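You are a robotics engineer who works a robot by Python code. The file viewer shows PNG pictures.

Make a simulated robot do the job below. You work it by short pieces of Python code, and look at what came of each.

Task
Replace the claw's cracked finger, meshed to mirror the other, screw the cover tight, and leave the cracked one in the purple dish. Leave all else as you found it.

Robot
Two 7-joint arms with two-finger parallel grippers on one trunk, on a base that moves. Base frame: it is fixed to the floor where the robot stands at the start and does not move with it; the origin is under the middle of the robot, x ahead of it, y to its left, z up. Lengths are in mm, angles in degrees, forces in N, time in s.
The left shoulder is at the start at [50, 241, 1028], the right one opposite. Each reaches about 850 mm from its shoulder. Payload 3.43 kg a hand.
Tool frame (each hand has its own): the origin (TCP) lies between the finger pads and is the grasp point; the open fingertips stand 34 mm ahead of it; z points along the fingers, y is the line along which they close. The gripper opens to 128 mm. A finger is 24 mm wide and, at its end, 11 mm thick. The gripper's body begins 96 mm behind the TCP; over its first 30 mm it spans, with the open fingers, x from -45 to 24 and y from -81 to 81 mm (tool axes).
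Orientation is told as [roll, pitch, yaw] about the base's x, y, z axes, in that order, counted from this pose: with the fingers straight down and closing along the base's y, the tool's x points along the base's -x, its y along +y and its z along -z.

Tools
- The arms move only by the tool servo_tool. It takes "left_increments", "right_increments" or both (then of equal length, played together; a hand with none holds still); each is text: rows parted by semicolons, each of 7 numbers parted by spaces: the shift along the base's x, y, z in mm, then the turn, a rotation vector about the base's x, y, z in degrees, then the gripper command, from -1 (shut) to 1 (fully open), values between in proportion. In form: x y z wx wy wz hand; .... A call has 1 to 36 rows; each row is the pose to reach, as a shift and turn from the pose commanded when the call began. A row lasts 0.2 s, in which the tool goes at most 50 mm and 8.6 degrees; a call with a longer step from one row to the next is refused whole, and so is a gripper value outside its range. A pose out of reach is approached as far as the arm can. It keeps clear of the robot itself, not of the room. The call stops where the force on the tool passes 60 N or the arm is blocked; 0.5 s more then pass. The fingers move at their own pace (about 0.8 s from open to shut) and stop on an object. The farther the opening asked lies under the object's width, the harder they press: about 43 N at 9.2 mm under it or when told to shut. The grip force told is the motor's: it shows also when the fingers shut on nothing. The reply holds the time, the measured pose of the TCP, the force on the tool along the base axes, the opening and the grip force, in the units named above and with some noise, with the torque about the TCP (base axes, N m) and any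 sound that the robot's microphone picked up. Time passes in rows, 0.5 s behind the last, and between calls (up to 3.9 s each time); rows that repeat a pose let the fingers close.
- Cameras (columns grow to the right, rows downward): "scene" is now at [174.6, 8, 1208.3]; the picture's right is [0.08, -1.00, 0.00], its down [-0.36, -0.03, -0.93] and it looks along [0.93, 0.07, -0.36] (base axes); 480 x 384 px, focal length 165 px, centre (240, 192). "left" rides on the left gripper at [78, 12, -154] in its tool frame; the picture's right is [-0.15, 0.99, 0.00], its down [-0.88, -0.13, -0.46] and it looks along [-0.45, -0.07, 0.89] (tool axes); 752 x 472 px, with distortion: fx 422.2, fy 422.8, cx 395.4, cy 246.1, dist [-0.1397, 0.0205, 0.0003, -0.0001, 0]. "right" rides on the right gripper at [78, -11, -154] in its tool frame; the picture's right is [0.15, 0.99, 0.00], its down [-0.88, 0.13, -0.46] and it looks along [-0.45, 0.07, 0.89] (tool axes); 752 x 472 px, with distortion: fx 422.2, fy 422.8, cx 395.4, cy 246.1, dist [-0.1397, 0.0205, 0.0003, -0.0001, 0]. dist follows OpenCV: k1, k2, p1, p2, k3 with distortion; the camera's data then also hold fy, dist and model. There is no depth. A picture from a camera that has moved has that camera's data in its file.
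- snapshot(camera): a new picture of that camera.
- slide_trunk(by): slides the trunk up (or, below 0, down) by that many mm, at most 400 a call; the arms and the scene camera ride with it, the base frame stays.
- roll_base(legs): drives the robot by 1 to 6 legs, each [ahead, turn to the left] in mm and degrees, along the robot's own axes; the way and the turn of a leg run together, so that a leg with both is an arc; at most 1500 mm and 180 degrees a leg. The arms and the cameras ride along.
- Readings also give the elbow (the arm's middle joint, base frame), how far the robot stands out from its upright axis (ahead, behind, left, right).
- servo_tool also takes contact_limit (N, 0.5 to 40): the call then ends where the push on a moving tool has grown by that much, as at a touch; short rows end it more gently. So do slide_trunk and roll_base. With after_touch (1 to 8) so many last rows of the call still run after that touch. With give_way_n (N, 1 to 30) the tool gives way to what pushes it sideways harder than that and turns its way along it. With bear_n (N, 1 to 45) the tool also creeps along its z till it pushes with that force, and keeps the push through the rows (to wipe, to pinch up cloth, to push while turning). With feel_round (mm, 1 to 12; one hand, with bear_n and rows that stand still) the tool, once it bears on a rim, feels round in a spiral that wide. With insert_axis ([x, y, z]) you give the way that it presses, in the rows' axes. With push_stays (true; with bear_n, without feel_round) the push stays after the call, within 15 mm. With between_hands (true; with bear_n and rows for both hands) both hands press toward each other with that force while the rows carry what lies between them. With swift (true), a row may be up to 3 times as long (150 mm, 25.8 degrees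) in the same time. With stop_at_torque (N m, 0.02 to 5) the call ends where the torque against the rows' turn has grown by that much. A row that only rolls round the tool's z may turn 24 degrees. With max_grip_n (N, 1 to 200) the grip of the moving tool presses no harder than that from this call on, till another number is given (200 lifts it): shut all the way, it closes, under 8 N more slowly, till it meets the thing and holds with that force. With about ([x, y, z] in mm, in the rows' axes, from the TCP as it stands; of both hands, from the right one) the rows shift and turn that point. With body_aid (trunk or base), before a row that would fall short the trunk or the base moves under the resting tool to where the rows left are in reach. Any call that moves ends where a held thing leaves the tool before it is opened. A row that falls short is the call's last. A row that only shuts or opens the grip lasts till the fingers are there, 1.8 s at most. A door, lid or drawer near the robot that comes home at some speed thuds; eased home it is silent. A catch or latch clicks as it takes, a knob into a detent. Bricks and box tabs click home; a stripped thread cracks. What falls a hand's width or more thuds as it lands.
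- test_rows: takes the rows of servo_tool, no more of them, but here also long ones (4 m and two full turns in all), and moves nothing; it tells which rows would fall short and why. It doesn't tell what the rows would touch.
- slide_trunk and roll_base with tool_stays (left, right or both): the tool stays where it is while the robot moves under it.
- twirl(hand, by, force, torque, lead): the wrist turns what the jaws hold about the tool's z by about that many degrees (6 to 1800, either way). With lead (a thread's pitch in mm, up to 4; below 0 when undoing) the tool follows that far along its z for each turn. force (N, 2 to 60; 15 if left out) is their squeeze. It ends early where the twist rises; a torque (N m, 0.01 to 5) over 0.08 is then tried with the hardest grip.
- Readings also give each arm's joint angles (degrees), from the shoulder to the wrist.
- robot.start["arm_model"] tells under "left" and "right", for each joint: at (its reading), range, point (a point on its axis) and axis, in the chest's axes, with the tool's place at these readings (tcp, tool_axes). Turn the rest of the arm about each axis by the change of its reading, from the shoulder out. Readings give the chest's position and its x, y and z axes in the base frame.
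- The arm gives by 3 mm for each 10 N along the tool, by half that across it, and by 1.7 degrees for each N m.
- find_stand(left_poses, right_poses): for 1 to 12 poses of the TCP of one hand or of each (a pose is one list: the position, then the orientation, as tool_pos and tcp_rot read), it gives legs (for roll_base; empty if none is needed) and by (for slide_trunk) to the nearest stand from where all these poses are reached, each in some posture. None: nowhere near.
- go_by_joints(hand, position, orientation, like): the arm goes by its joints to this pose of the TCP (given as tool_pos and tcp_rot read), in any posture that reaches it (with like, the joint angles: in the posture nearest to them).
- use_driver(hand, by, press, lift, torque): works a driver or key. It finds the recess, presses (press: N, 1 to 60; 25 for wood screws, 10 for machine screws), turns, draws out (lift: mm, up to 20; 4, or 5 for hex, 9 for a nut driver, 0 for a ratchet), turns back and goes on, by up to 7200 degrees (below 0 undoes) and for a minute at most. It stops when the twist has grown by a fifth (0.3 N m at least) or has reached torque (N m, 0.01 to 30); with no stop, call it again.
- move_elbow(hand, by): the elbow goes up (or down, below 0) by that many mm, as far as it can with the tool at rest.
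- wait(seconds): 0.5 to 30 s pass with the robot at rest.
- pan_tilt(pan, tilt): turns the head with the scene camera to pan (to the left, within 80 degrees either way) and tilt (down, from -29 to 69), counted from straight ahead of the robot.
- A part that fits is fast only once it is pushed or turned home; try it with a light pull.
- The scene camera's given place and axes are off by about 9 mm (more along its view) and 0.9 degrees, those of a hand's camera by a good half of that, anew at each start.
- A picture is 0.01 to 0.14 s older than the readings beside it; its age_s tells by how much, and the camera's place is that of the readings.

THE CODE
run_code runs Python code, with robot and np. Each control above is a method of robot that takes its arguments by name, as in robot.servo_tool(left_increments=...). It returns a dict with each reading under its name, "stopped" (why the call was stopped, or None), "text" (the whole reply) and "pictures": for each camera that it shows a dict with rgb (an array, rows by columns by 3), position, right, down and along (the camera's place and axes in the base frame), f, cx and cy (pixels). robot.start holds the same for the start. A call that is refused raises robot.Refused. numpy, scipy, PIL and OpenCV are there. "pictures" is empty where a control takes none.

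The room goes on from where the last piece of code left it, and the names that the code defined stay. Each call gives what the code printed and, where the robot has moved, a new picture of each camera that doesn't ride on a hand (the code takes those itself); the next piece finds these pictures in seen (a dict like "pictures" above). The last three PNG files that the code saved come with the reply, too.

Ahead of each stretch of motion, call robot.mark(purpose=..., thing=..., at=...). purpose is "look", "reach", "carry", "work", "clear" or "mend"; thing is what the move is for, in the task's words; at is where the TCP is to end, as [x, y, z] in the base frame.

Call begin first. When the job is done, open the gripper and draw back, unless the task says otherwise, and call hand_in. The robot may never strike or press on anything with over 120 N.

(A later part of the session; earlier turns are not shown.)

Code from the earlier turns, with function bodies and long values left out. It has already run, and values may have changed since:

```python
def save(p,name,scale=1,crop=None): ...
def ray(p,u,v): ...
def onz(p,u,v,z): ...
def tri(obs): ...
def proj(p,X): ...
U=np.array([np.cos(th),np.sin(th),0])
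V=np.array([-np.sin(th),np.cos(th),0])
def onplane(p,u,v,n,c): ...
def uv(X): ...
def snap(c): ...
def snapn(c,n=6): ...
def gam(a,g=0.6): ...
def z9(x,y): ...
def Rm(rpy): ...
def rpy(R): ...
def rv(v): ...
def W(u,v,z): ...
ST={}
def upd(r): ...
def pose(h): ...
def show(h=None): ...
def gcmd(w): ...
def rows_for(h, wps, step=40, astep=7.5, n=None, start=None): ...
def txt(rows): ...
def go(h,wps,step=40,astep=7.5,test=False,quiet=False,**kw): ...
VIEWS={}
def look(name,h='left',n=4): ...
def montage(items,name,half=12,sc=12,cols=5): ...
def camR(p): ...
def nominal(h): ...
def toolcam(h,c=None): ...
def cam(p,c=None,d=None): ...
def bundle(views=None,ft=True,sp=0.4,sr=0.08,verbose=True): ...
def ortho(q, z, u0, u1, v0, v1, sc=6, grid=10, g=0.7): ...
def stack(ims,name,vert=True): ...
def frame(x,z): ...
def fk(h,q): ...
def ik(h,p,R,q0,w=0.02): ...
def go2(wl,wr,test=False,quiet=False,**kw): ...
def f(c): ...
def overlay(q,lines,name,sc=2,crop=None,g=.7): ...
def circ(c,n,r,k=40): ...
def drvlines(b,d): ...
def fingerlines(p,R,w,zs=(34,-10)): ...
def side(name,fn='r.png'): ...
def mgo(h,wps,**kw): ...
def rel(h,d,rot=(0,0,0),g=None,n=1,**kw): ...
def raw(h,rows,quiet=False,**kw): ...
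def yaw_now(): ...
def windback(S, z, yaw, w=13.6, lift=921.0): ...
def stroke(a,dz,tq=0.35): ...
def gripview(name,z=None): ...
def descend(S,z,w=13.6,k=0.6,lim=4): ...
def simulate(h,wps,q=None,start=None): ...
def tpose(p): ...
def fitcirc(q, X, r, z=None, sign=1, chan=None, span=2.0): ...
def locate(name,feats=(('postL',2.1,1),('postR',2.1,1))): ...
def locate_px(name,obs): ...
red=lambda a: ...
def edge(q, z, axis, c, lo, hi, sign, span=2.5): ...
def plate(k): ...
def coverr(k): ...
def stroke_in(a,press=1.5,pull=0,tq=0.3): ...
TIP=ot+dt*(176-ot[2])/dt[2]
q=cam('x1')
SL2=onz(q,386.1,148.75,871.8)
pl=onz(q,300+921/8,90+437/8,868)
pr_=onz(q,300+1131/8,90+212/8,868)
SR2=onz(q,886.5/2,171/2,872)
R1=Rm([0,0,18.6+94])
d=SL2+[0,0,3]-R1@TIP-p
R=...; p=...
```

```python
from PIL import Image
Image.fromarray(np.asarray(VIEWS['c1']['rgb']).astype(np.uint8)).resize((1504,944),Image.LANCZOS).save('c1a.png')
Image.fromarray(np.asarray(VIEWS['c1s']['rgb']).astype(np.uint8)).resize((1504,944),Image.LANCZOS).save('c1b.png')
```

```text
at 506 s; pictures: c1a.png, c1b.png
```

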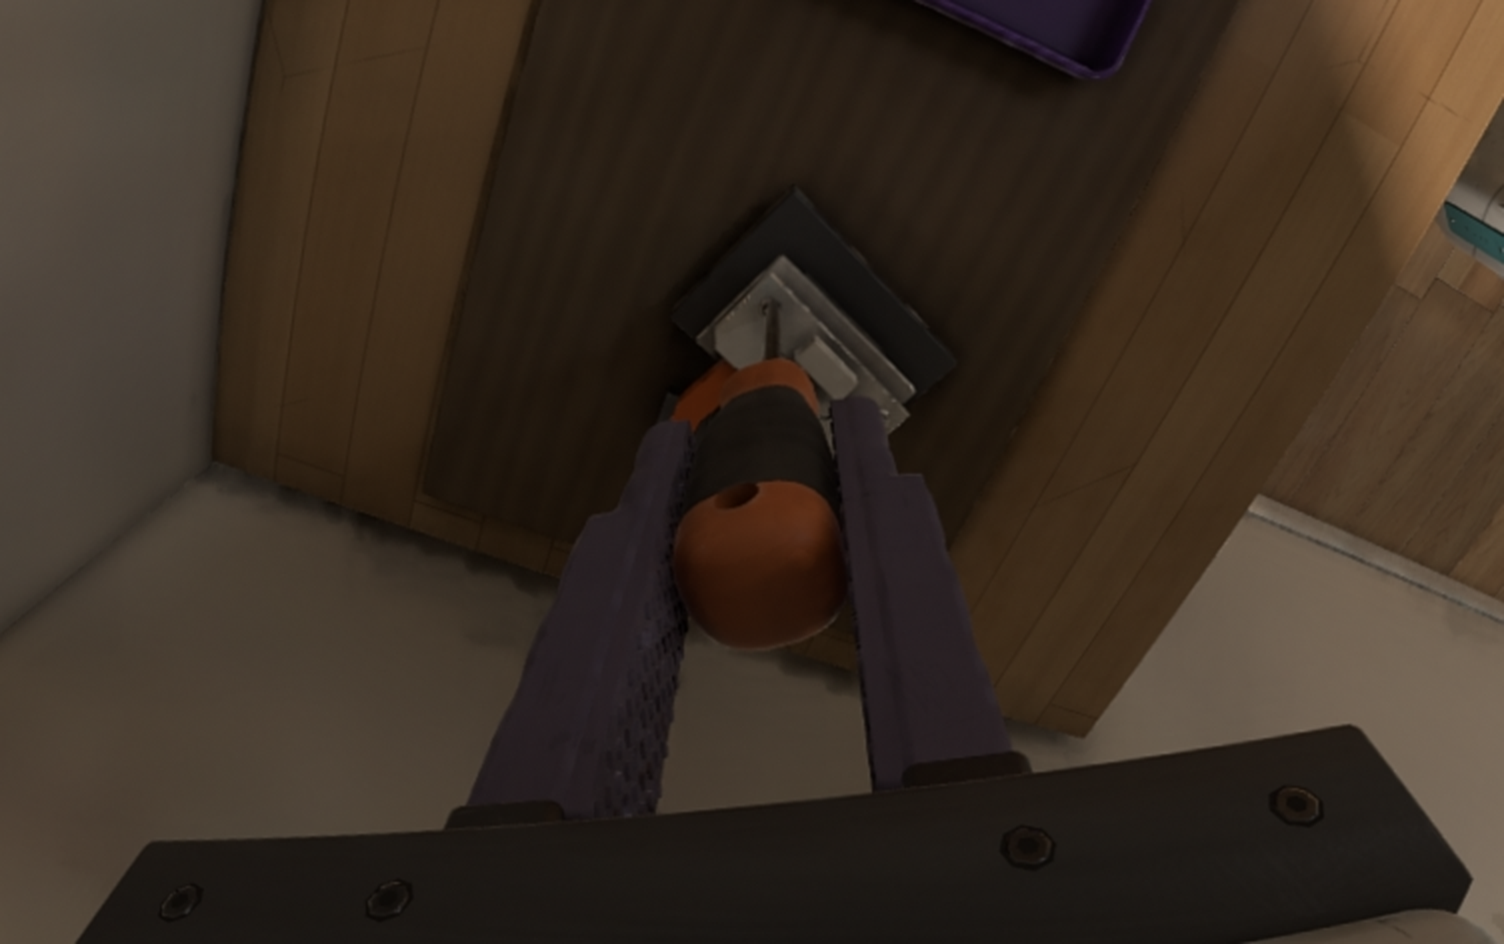

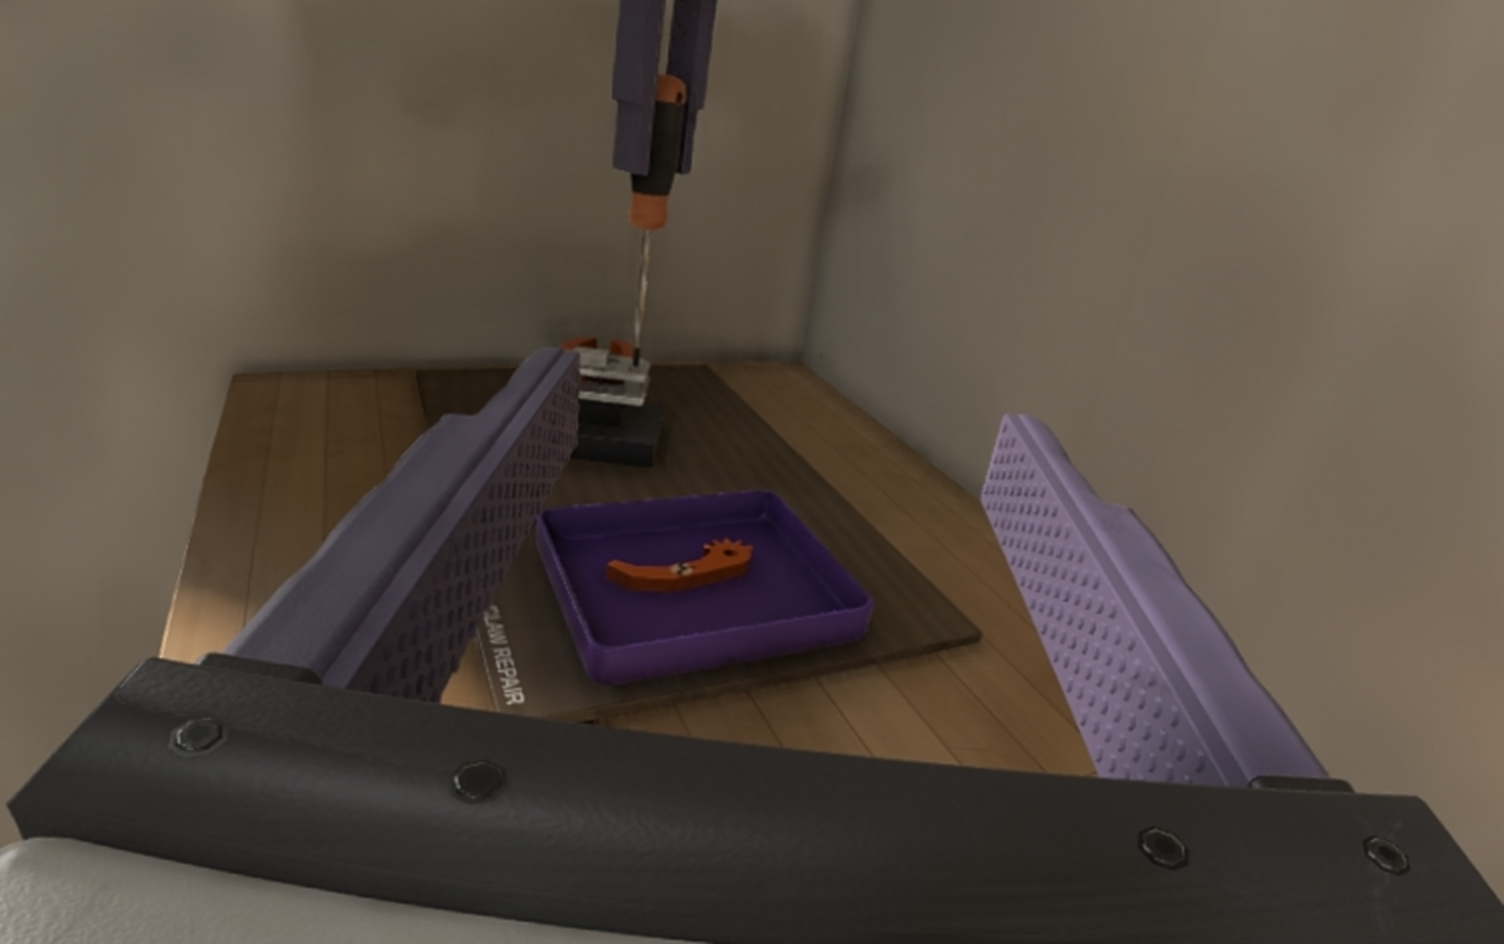

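```python
look('c1',n=10)
a=overlay('c1',[],None,16,crop=(360,130,420,190))
b=overlay('c1s',[],None,16,crop=(280,150,340,210))
im=Image.new('RGB',(a.width+b.width,a.height));im.paste(a,(0,0));im.paste(b,(a.width,0));im.save('c1c.png')
```

```text
at 506 s; pictures: c1c.png
```

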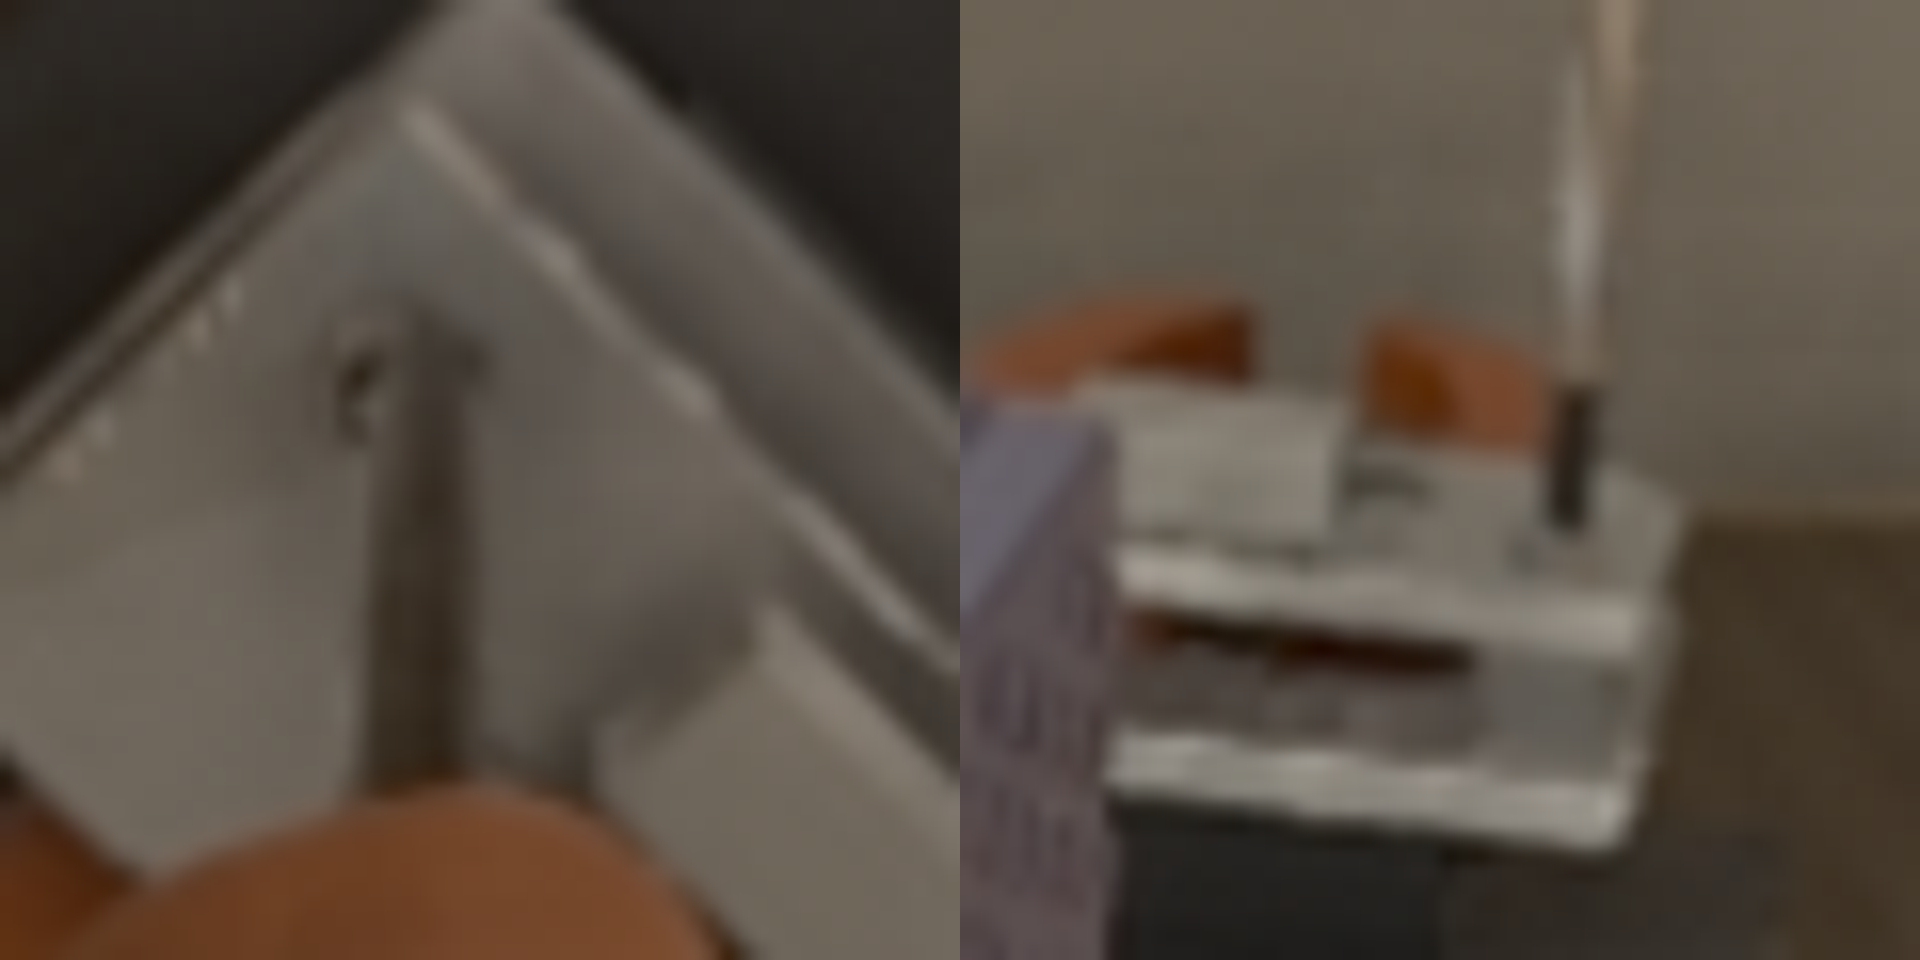

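```python
p,R=pose('left')
robot.mark(purpose='work',thing='cover screw (far one), tighten',at=[float(x) for x in p])
rows=[[0,0,0,0,0,0,-1]]*3+[[0,0,0,0,0,-1.5*i,-1] for i in range(1,9)]+[[0,0,0,0,0,-12,-1]]*2
r=raw('left',rows,bear_n=28,push_stays=True,stop_at_torque=0.55)
look('c2',n=8)
stack([overlay('c1',[],None,6,crop=(320,80,500,230)),overlay('c2',[],None,6,crop=(320,80,500,230))],'c2.png',vert=False)
```

```text
left pos [1175.0, 98.5, 1049.8] uv [1155.07  236.93 1049.8 ] rot [-0.4, 0.1, 101.0] F [0.2, 1.0, 25.5] T [0.2, 0.01, 0.07] w 32.2 g 42.8 
   J [82.9, 81.8, -65.2, 83.7, -93.1, 107.2, -48.8] elbow uv [ 886.3  335.6 1191.4]
stopped None clock 509.1 chest [553.2, -194.8, 1193.6]
  > left_mean force: [-0.38, 1.17, 27.24]
  > right_mean force: [0.02, -0.02, 0.44]
  > left joints allow a turn about the tool's z of: [120.0, -220.0]
  > stops so far: 1
at 509 s; pictures: scene
```

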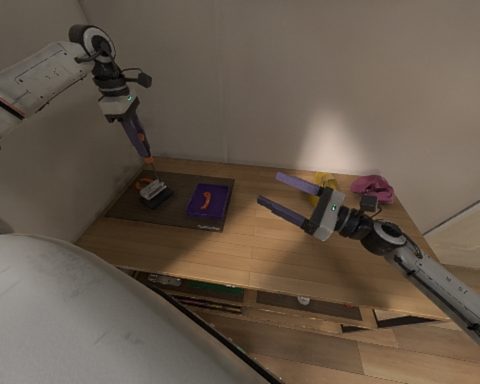

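```python
stack([overlay('c1',[],None,6,crop=(320,80,480,230)),overlay('c2',[],None,6,crop=(320,80,480,230))],'c2x.png',vert=False)
stack([overlay('c1',[],None,16,crop=(360,130,420,190)),overlay('c2',[],None,16,crop=(360,130,420,190))],'c2y.png',vert=False)
side('c2s')
stack([overlay('c1s',[],None,16,crop=(280,150,340,210)),overlay('c2s',[],None,16,crop=(280,150,340,210))],'c2z.png',vert=False)
p,R=pose('left');print(uv(p+R@TIP))
```

```text
[1156.84  237.43  873.81]
at 509 s; pictures: c2x.png, c2y.png, c2z.png
```

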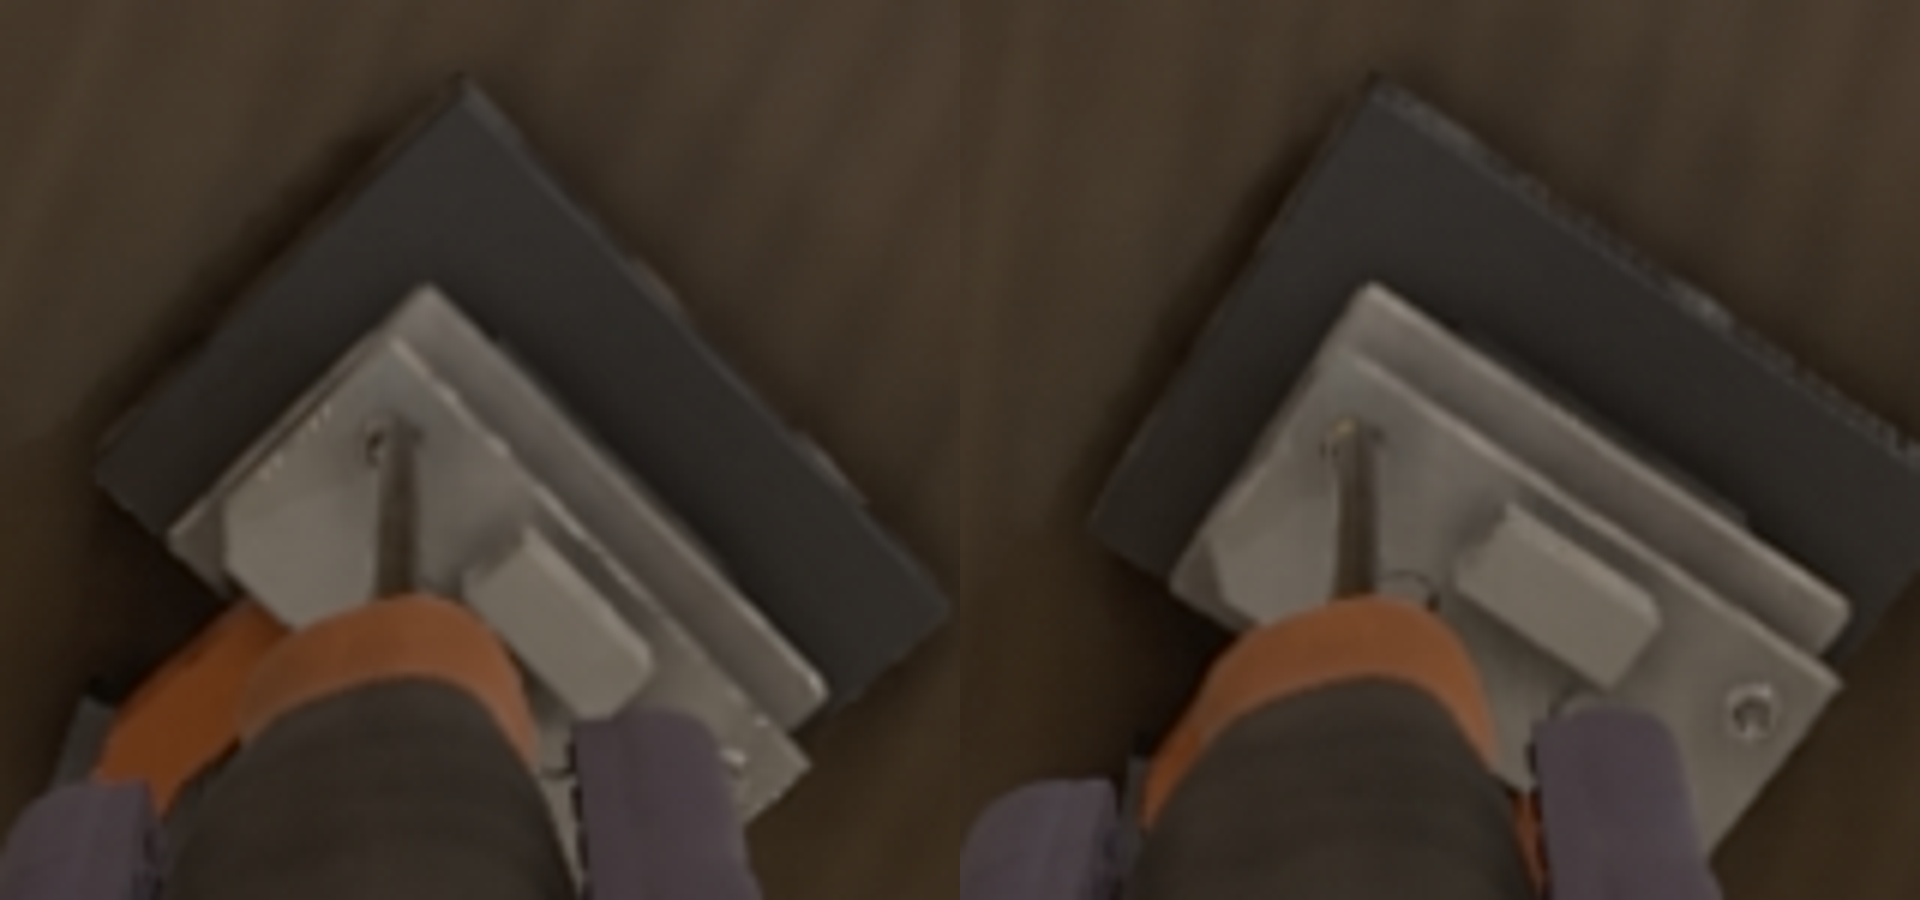

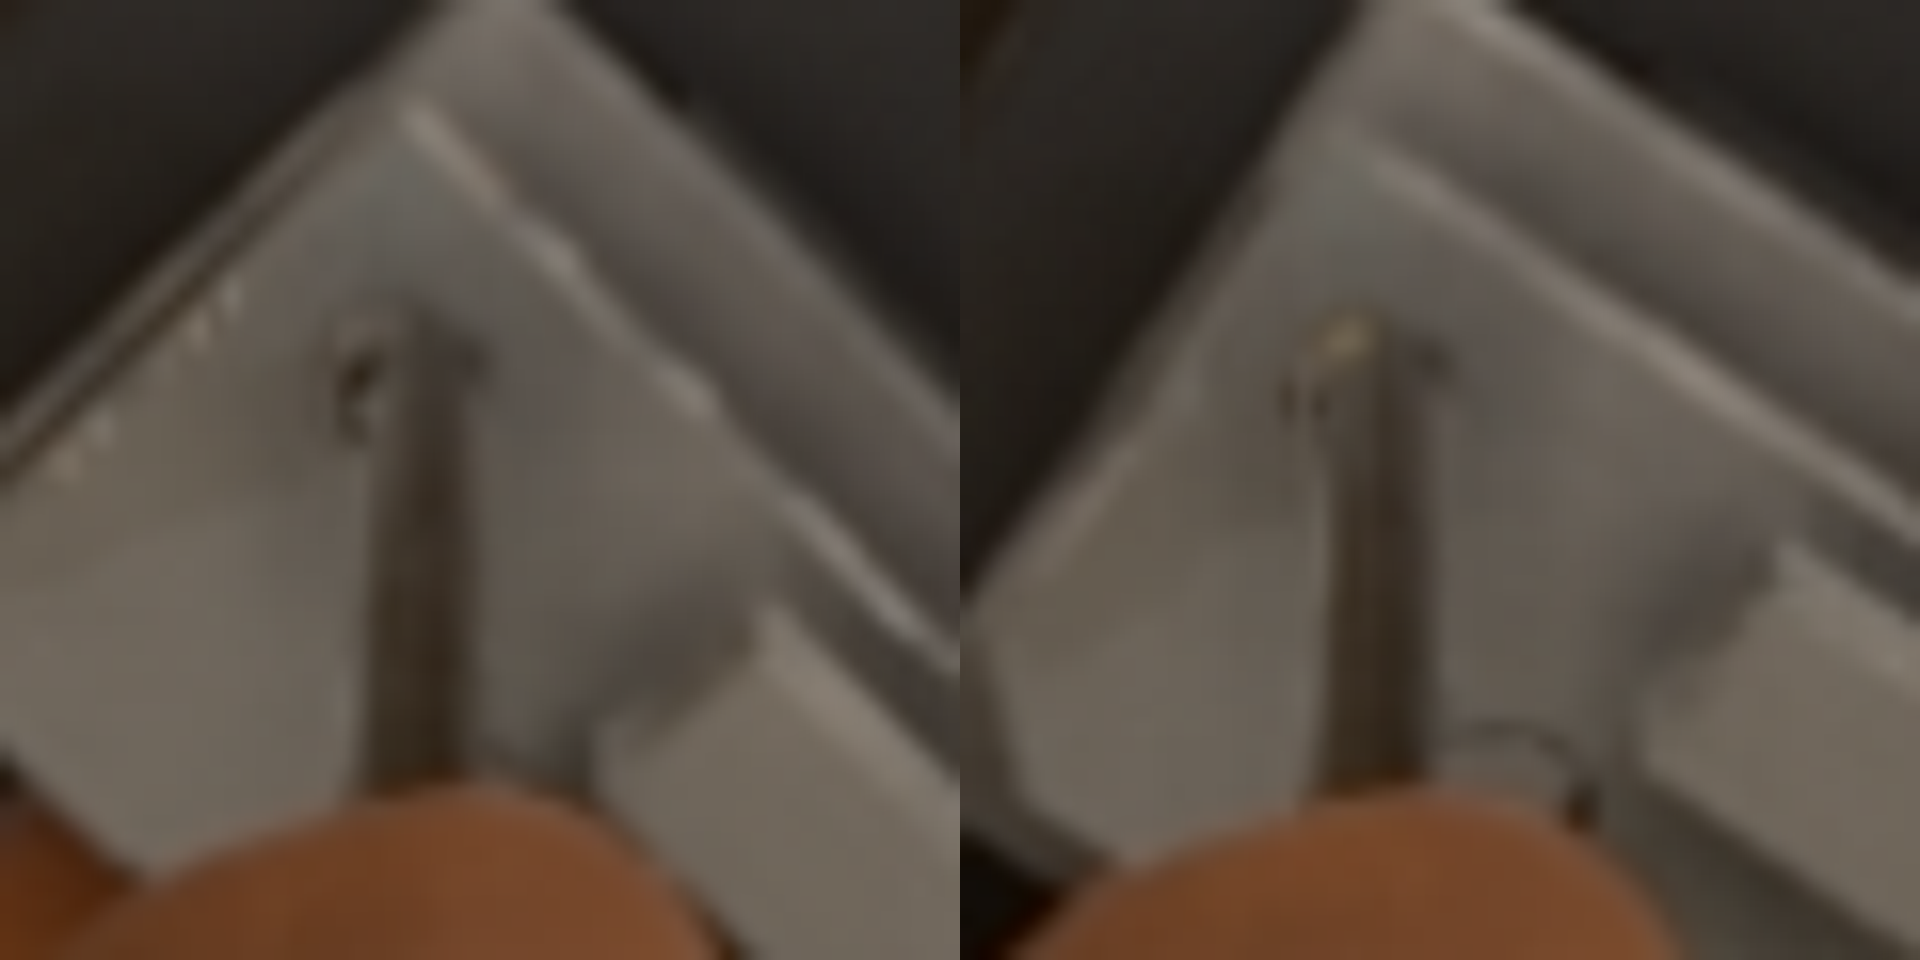

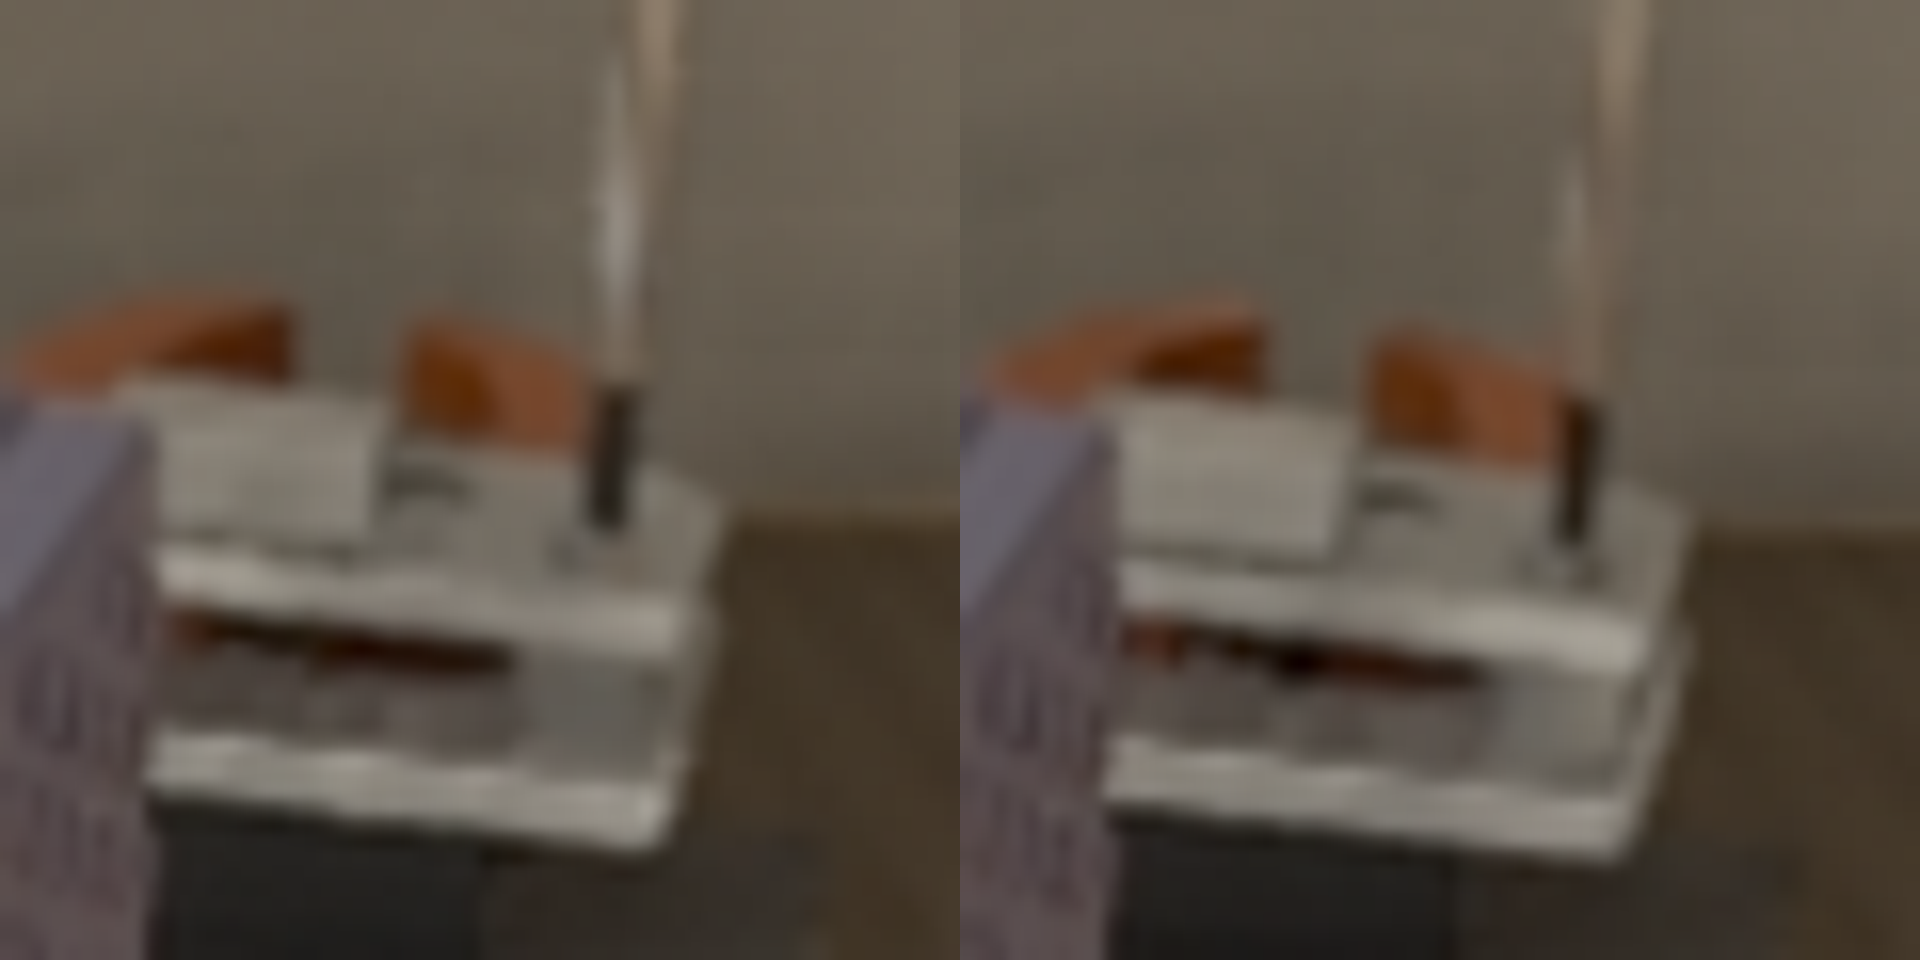

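```python
def rollcw(a,step=1.5,tq=0.4,bear=28):
    n=int(round(a/step));p,R=pose('left')
    rows=[[0,0,0,0,0,-a*i/n,-1] for i in range(1,n+1)]
    r=raw('left',rows,bear_n=bear,push_stays=True,stop_at_torque=tq,quiet=True)
    p,R=pose('left');print('yaw',yaw_now(),'tip',uv(p+R@TIP),'F',ST['left_ft_force'],'T',ST['left_wrist_torque'],ST['stopped'])
    for l in r['text'].split('\n'):
        if 'sound' in l or 'heard' in l: print(l)
    return r
r=rollcw(24,step=2)
look('c3',n=8);side('c3s')
stack([overlay('c3',[],None,6,crop=(320,80,480,230)),overlay('c3s',[],None,15,crop=(280,150,340,210))],'c3x.png',vert=False)
```

```text
yaw 77.0 tip [1156.5   236.82  872.31] F [-1.4, 0.9, 27.5] T [0.18, -0.01, 0.04] None
at 512 s; pictures: scene, c3x.png
```

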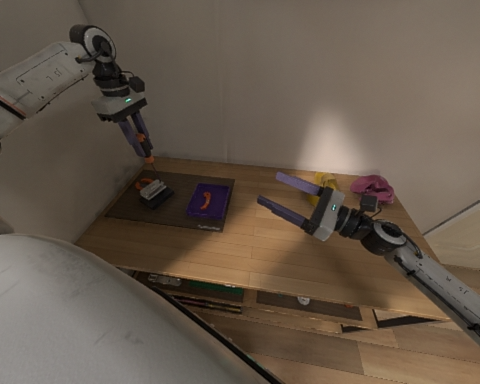

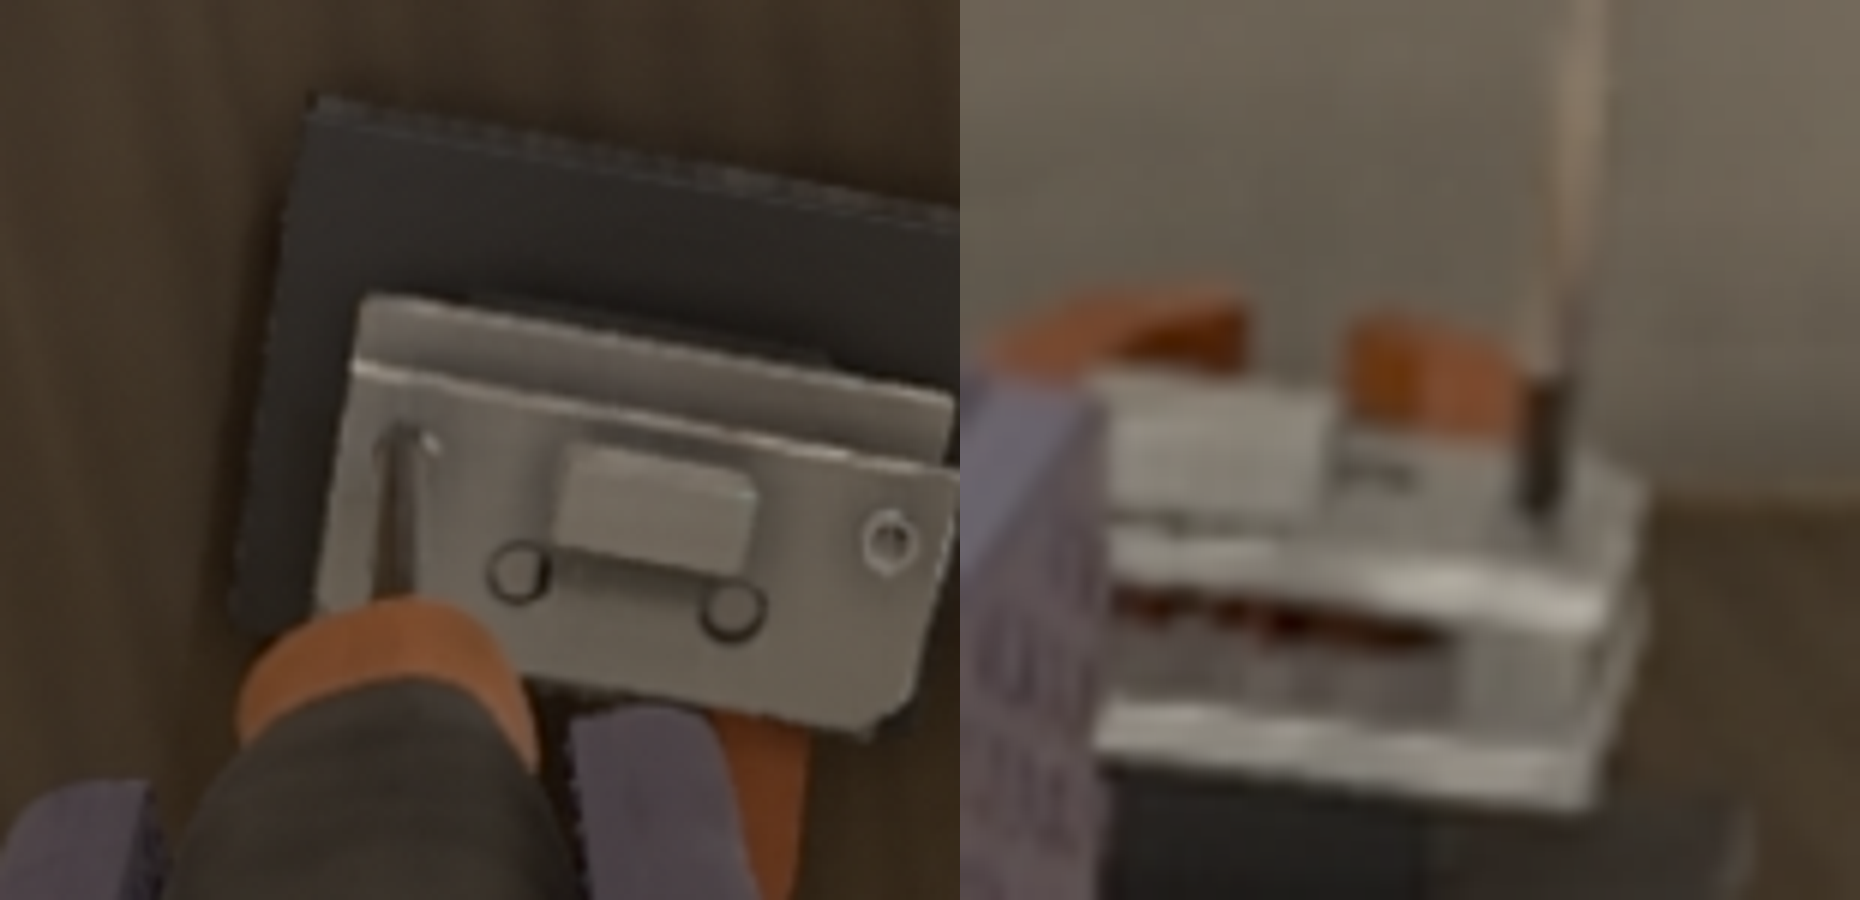

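```python
r=rollcw(28,step=2)
look('c4',n=8);side('c4s')
stack([overlay('c4',[],None,6,crop=(320,80,480,230)),overlay('c4s',[],None,15,crop=(280,150,340,210))],'c4x.png',vert=False)
```

```text
yaw 48.8 tip [1156.48  236.4   872.31] F [0.1, 0.6, 27.8] T [0.06, 0.05, 0.01] None
at 515 s; pictures: scene, c4x.png
```

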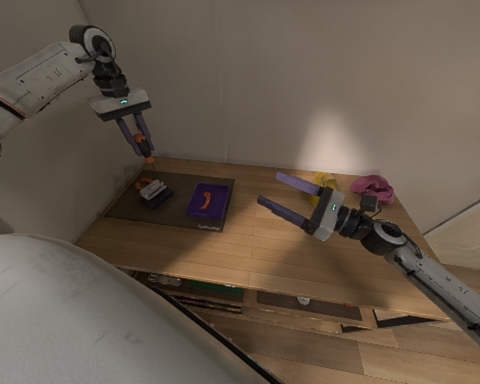

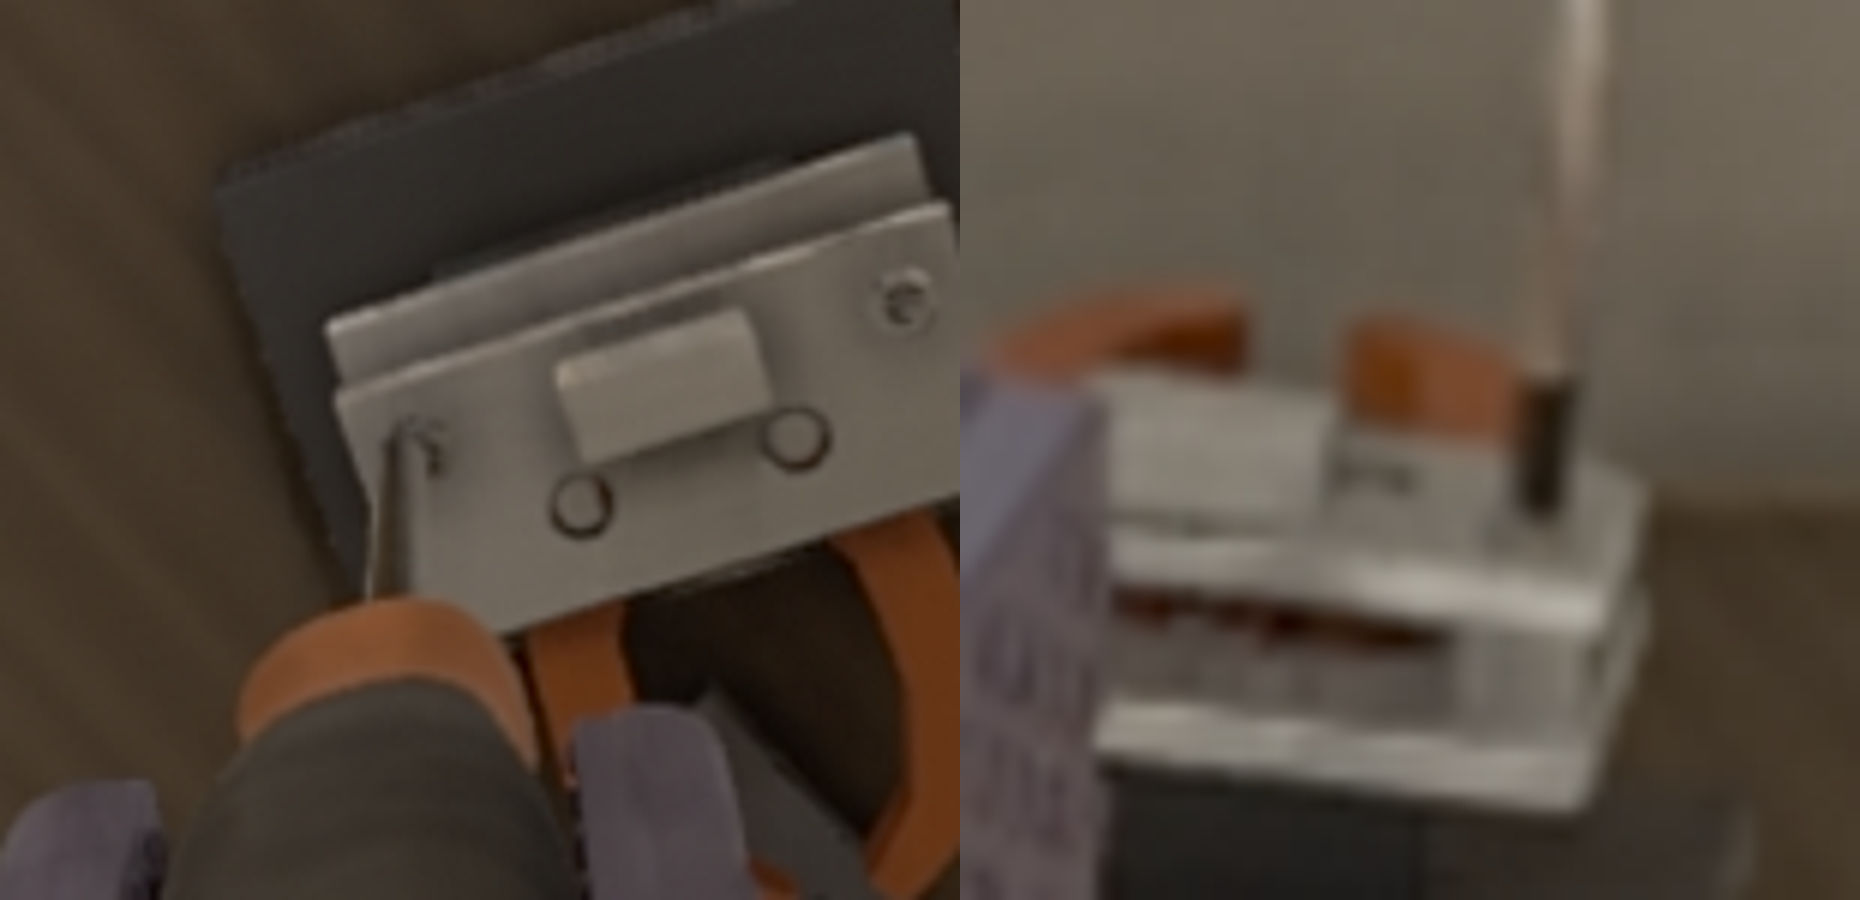

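```python
def cover_from(name,pl,pr,zc=868):
    q=cam(name);A=onz(q,pl,zc);B=onz(q,pr,zc)
    return q,np.ravel(A),np.ravel(B)
for name,pl,pr in (('c3',(320+520/6,80+572/6),(320+733/6,80+610/6)),('c4',(417.0,164.3),(452.7,153.0))):
    try:
        q,A,B=cover_from(name,pl,pr)
        print(name,uv(A),uv(B),np.linalg.norm(A-B))
    except Exception as e: print(e)
```

```text
onz() missing 1 required positional argument: 'z'
onz() missing 1 required positional argument: 'z'
at 515 s; pictures: none, as the robot has not moved
```

```python
def measure(name,guessA=None,guessB=None,verbose=True):
    q=cam(name);tp,R=tpose(VIEWS[name]);tip=tp+R@TIP
    A,_=fitcirc(q,guessA,4.3,868,1,span=3.5);B,_=fitcirc(q,guessB,4.3,868,1,span=3.5)
    ev=(A-B)/np.linalg.norm(A-B);eu=np.cross(ev,[0,0,1]);M=(A+B)/2
    sl=M+eu*14.1+ev*33.05;sr=M+eu*14.1-ev*32.95;sl[2]=sr[2]=871.8
    if verbose: print(name,'A',uv(A),'B',uv(B),'d',round(np.linalg.norm(A-B),2),'ang',np.degrees(np.arctan2(ev@V,ev@U)).round(1),'sl',uv(sl),'tip-sl',uv(tip-sl),'tip-sr',uv(tip-sr))
    return q,A,B,sl,sr,tip
ims=[]
for name,pl,pr in (('c3',(320+520/6,80+572/6),(320+733/6,80+610/6)),('c4',(417.0,164.3),(452.7,153.0))):
    q=cam(name);q,A,B,sl,sr,tip=measure(name,onz(q,*pl,868),onz(q,*pr,868))
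    Z=np.array([0,0,1.]);tp,R=tpose(VIEWS[name])
    ims.append(overlay(q,[circ(A,Z,4.3),circ(B,Z,4.3),circ(sl,Z,4.5),circ(sr,Z,4.5),[tip],np.array([tip-R[:,2]*s for s in (20,60)])],None,16,crop=(370,115,490,195) if name=='c4' else (370,130,490,195)))
stack(ims,'c4m.png')
```

```text
c3 A [1146.77  260.9   868.  ] B [1119.55  273.56  868.  ] d 30.02 ang -25.0 sl [1157.18  240.5   871.8 ] tip-sl [-0.06 -3.56  0.77] tip-sr [ 59.78 -31.4    0.77]
c4 A [1147.22  261.3   868.  ] B [1119.88  273.72  868.  ] d 30.03 ang -24.4 sl [1157.81  241.01  871.8 ] tip-sl [-0.43 -4.27  0.58] tip-sr [ 59.67 -31.55   0.58]
at 515 s; pictures: none, as the robot has not moved
```

View /tmp/c4m.png

```text
The path /tmp/c4m.png does not exist. Please provide a valid path.
```

```python
import os;print(os.getcwd())
ims[0].save('c3m1.png');ims[1].save('c4m1.png')
```

```text
/workdir/runs/start0
at 515 s; pictures: c3m1.png, c4m1.png
```

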